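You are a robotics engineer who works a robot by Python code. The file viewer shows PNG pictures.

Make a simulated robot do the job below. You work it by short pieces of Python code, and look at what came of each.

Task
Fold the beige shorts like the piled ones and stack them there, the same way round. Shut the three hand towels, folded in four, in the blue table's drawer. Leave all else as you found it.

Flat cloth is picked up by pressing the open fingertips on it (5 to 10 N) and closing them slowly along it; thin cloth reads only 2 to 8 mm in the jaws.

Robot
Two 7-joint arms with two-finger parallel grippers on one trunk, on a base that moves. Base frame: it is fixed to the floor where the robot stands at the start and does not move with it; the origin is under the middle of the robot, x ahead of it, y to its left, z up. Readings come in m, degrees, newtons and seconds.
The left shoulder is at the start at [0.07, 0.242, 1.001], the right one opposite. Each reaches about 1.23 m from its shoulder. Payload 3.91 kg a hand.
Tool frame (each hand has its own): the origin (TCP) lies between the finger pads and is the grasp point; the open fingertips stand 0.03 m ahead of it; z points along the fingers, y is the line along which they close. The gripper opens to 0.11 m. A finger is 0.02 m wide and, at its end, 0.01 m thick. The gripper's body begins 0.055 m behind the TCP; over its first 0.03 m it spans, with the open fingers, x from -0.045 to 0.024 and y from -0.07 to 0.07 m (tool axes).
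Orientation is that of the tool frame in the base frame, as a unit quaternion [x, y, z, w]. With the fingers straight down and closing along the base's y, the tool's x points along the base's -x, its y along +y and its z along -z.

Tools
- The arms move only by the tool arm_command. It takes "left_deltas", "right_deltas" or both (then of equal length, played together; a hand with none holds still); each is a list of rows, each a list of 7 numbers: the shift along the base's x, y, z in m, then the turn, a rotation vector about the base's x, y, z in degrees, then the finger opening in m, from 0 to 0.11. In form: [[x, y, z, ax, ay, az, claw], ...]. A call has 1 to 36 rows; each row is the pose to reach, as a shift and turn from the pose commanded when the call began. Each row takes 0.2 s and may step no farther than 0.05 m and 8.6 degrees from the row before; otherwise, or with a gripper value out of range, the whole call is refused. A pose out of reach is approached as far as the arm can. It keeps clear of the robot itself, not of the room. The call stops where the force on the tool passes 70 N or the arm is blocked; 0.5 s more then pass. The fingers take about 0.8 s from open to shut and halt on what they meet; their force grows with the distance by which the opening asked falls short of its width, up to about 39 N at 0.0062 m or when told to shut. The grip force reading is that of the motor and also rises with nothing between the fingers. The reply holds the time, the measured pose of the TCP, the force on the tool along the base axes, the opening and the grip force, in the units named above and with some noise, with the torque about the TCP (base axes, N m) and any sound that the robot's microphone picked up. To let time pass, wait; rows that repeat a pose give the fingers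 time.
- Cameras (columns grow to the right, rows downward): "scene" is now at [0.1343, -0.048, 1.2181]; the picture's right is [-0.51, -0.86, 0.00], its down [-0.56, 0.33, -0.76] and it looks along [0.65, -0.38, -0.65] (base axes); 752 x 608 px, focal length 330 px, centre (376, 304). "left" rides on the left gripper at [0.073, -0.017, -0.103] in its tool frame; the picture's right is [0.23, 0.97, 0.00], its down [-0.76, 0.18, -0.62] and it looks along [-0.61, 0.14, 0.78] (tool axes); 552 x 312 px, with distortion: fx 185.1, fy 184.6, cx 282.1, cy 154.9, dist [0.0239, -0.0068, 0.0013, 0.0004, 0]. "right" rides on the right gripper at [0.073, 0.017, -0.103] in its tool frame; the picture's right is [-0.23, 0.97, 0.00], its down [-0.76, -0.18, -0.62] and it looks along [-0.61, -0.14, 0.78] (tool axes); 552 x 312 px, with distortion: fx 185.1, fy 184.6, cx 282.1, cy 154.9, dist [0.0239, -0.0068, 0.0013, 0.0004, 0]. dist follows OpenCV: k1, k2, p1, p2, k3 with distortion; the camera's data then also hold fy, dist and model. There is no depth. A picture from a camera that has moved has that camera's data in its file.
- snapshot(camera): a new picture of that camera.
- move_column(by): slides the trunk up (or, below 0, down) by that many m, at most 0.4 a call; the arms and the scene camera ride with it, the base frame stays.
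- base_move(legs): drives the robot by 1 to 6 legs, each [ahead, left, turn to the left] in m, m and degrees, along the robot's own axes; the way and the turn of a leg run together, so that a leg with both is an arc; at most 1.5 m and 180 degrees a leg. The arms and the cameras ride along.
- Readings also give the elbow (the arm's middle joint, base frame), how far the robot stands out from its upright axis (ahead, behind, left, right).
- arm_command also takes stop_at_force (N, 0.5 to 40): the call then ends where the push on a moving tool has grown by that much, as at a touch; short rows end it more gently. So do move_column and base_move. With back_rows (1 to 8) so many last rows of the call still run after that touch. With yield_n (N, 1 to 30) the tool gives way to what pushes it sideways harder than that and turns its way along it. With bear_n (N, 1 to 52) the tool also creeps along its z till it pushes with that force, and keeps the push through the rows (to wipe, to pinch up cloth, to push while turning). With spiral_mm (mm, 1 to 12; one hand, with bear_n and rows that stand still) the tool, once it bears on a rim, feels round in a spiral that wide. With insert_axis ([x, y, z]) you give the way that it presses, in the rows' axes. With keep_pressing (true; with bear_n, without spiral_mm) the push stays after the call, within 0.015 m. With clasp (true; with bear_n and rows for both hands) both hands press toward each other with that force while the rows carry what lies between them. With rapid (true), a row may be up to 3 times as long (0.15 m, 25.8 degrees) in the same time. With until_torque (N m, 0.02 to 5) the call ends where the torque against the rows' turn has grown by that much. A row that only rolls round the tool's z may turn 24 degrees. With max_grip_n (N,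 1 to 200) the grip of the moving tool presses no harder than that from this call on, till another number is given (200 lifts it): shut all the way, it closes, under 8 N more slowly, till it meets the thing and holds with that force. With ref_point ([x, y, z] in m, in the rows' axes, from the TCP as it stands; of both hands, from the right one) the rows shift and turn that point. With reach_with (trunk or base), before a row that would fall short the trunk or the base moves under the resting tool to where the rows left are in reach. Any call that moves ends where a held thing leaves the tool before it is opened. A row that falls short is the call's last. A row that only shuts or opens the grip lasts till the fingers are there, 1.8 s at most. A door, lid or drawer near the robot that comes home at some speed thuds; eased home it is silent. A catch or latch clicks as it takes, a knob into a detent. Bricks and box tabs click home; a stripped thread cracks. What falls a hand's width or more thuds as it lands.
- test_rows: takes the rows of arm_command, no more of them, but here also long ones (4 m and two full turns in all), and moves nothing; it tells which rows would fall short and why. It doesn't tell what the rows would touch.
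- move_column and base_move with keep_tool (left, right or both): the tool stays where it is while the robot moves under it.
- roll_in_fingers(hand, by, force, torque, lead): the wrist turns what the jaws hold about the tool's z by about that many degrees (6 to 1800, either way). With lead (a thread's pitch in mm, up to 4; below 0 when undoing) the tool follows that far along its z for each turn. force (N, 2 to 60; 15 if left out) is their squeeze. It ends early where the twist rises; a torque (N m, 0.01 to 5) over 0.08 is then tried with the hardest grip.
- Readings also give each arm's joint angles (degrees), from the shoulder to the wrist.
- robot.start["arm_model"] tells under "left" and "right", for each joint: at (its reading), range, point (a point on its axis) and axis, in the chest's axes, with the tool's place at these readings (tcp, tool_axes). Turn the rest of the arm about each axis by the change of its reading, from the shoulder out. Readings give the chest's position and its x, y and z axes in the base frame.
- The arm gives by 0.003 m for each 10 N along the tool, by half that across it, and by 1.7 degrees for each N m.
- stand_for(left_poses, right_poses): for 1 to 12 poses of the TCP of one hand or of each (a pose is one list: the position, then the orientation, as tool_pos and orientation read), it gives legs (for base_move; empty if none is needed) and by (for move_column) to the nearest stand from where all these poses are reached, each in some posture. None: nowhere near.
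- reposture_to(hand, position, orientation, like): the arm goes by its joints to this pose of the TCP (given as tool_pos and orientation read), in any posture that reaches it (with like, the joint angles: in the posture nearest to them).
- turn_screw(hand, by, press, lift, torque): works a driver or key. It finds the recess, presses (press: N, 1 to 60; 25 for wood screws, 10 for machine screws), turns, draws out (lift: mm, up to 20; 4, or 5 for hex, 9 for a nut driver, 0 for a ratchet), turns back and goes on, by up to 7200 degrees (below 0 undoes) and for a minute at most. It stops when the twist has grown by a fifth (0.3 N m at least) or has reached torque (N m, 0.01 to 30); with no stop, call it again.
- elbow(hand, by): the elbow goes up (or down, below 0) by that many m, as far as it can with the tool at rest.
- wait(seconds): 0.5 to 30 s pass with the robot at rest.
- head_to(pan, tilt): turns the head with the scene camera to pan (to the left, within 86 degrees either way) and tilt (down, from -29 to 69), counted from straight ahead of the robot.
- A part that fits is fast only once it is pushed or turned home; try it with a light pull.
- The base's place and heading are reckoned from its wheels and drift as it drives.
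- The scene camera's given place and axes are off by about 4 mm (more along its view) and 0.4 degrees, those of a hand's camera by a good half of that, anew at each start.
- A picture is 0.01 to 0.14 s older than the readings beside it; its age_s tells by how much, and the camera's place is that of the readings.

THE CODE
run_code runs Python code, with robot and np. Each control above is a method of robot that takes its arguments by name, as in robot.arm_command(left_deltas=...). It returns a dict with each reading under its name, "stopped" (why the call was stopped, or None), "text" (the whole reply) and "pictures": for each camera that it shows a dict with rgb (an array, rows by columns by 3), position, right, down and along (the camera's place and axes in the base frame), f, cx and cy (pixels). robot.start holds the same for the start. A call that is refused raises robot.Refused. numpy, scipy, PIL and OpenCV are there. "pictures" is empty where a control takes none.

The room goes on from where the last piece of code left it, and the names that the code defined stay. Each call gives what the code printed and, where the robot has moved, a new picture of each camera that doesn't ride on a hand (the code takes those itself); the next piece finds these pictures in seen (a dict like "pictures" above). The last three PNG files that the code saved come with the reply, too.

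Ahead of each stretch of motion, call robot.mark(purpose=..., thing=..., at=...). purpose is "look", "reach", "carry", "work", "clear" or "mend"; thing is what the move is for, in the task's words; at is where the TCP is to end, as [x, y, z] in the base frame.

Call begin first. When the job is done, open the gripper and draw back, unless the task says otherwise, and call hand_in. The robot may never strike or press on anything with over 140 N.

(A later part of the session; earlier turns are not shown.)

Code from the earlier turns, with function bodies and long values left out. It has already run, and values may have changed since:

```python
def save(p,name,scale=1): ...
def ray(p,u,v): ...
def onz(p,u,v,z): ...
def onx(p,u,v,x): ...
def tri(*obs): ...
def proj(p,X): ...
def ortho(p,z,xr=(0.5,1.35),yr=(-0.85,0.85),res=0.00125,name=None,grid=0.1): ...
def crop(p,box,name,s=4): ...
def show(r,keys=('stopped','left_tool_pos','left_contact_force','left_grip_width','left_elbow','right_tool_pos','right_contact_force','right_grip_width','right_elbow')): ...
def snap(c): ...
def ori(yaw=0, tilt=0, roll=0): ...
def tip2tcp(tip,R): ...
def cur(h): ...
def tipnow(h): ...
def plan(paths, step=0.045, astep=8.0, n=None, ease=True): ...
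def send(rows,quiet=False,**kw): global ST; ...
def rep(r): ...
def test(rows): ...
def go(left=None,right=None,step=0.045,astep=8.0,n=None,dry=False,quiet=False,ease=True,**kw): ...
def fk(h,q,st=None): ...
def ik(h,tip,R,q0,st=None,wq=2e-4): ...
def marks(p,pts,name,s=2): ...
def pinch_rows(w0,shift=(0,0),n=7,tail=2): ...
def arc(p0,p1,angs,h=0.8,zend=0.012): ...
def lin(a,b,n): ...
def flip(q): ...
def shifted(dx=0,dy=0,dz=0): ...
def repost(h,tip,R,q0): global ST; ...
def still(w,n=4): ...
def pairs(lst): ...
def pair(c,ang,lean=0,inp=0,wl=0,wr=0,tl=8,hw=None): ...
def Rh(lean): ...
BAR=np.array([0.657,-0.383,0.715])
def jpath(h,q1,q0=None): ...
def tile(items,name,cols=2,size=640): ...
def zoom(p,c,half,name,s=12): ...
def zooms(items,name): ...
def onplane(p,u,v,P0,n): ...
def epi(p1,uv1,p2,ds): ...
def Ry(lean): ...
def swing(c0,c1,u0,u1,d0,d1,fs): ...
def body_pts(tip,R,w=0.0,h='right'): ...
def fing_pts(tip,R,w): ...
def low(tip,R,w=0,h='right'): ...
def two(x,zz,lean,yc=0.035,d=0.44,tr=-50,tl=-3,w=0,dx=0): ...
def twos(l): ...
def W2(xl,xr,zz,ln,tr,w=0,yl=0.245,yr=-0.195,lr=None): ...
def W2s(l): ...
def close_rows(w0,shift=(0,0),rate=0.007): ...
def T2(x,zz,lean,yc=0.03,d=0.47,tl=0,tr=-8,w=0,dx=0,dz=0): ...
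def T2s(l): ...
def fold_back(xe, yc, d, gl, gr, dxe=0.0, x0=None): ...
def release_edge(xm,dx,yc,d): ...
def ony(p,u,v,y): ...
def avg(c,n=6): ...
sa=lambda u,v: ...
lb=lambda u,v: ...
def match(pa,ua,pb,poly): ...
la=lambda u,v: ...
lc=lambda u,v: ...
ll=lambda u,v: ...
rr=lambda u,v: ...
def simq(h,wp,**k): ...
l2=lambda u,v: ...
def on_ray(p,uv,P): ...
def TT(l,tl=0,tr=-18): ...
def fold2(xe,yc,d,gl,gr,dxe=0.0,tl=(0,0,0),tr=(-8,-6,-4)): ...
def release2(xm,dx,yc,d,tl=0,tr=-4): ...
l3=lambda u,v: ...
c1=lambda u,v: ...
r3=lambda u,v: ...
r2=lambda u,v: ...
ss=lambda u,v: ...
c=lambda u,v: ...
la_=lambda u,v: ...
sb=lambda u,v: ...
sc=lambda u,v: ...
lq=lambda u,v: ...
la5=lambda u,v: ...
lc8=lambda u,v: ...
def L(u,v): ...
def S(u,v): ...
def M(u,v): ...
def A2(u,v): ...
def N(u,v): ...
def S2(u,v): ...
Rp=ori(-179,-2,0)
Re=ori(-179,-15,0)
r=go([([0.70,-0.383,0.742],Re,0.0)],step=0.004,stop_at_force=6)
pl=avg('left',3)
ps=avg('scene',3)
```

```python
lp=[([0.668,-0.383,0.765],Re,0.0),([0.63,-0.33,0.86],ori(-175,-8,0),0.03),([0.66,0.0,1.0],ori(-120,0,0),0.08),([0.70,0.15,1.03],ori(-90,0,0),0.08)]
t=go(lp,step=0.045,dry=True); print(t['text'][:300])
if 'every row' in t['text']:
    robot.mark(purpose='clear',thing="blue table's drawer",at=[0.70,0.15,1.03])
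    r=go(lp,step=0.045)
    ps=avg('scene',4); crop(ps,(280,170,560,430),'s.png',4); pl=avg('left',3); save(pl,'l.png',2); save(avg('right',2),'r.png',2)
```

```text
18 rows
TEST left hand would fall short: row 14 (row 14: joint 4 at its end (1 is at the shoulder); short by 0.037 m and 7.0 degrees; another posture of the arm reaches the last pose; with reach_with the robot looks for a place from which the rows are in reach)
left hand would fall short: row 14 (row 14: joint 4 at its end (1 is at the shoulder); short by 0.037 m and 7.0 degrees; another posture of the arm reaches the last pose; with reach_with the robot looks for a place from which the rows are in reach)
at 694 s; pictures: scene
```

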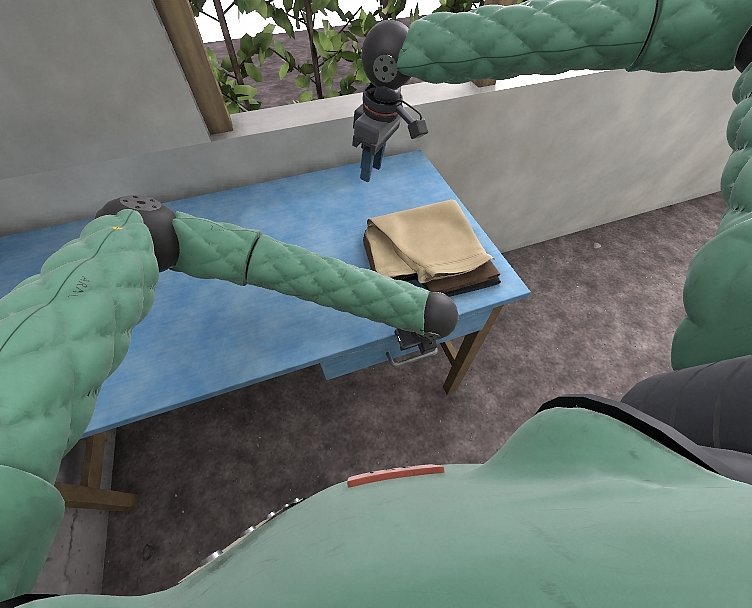

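```python
lp=[([0.668,-0.383,0.765],Re,0.0),([0.645,-0.33,0.87],ori(-177,-8,0),0.03),([0.71,-0.08,1.0],ori(-160,0,0),0.08)]
t=go(lp,step=0.045,dry=True); print(t['text'][:300])
if 'every row' in t['text']:
    robot.mark(purpose='clear',thing="blue table's drawer",at=[0.71,-0.08,1.0])
    r=go(lp,step=0.045)
    ps=avg('scene',4); crop(ps,(280,170,560,430),'s.png',4); pl=avg('left',3); save(pl,'l.png',2); save(avg('right',2),'r.png',2)
```

```text
11 rows
TEST every row is in reach
every row is in reach
t696.9 stop=None
  l tip [0.7103, -0.0804, 0.9997] F [-0.2, 0.6, -0.5] w 0.0803 g 0 el [0.718, 0.418, 1.276]
  r tip [0.9509, -0.3607, 1.0588] F [-0.4, 0.1, 0.3] w 0.0389 g 0 el [0.635, -0.798, 1.355]
   ["left joints allow a turn about the tool's z of: [100.0, -240.0]"]
at 697 s; pictures: scene, s.png, l.png, r.png
```

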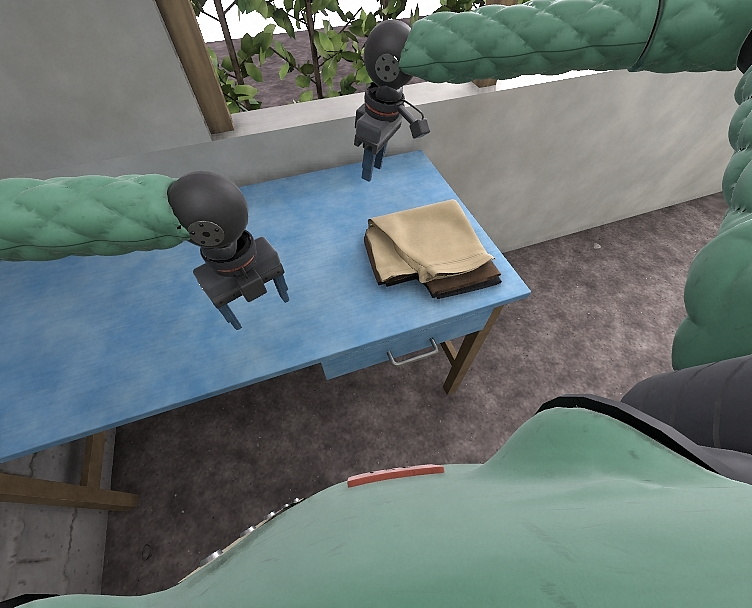

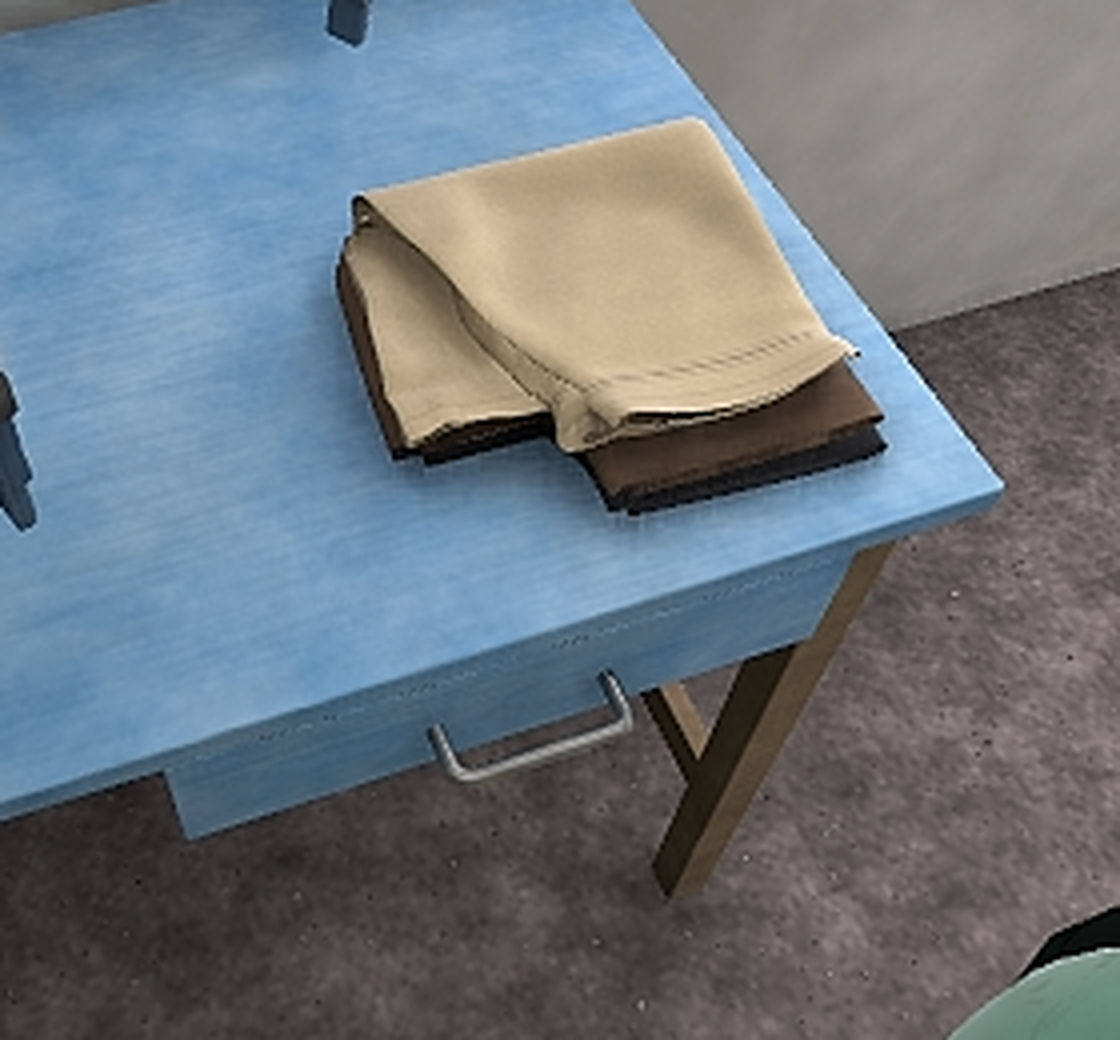

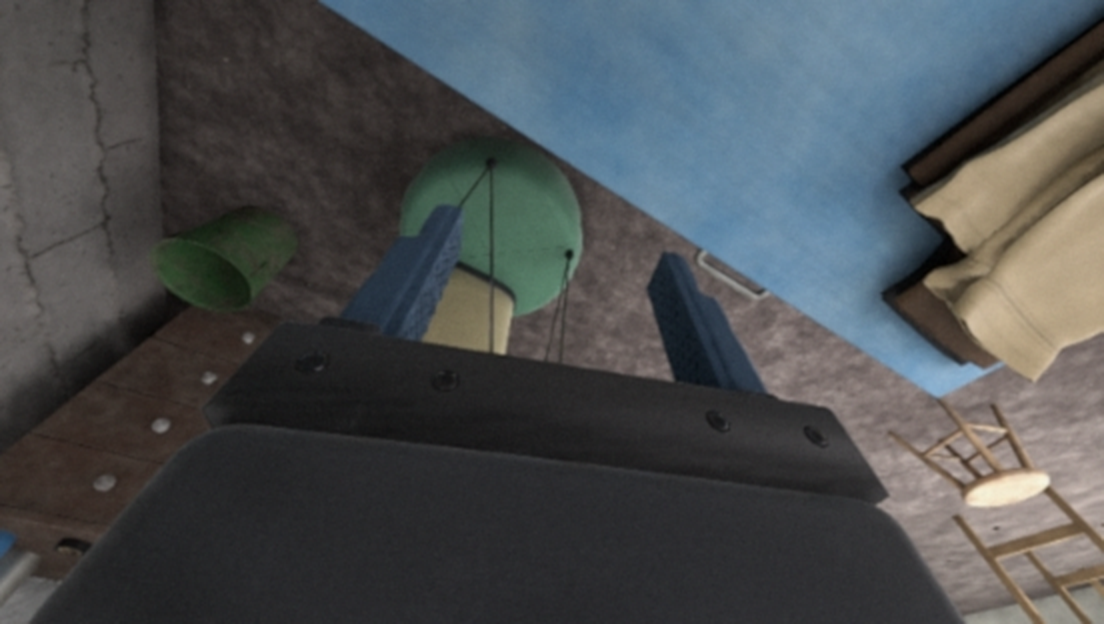

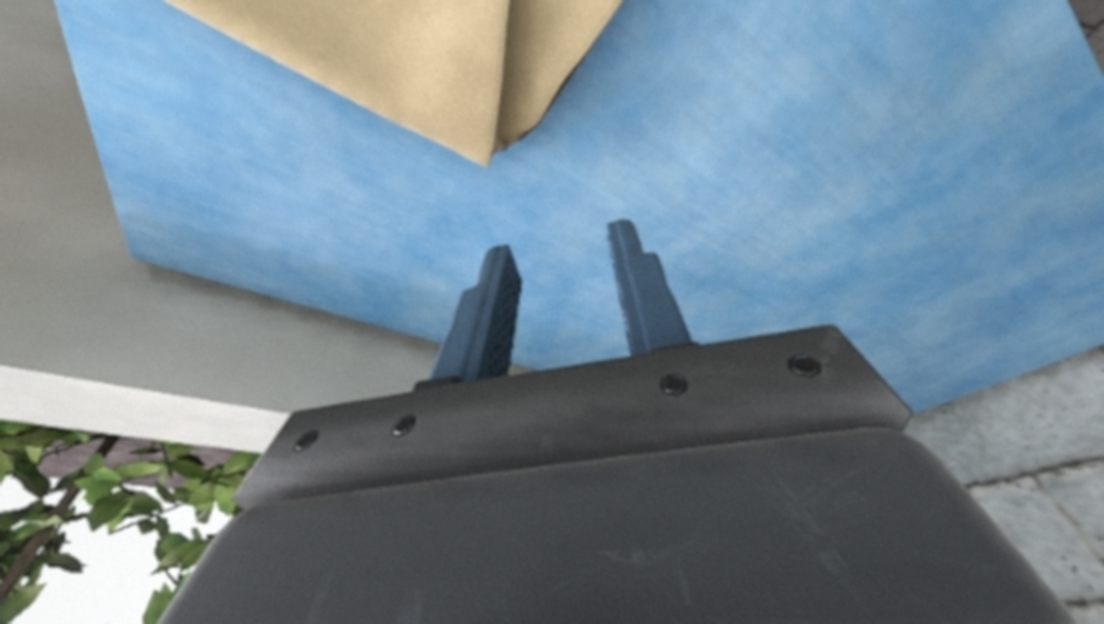

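```python
print(np.round(onz(ps,416.2,358,0.715),4),'shut at start:',BAR)
```

```text
[ 0.6559 -0.3805  0.715 ] shut at start: [ 0.657 -0.383  0.715]
at 697 s; pictures: none, as the robot has not moved
```

Request:
hand_in()

```text
Handed in.
```

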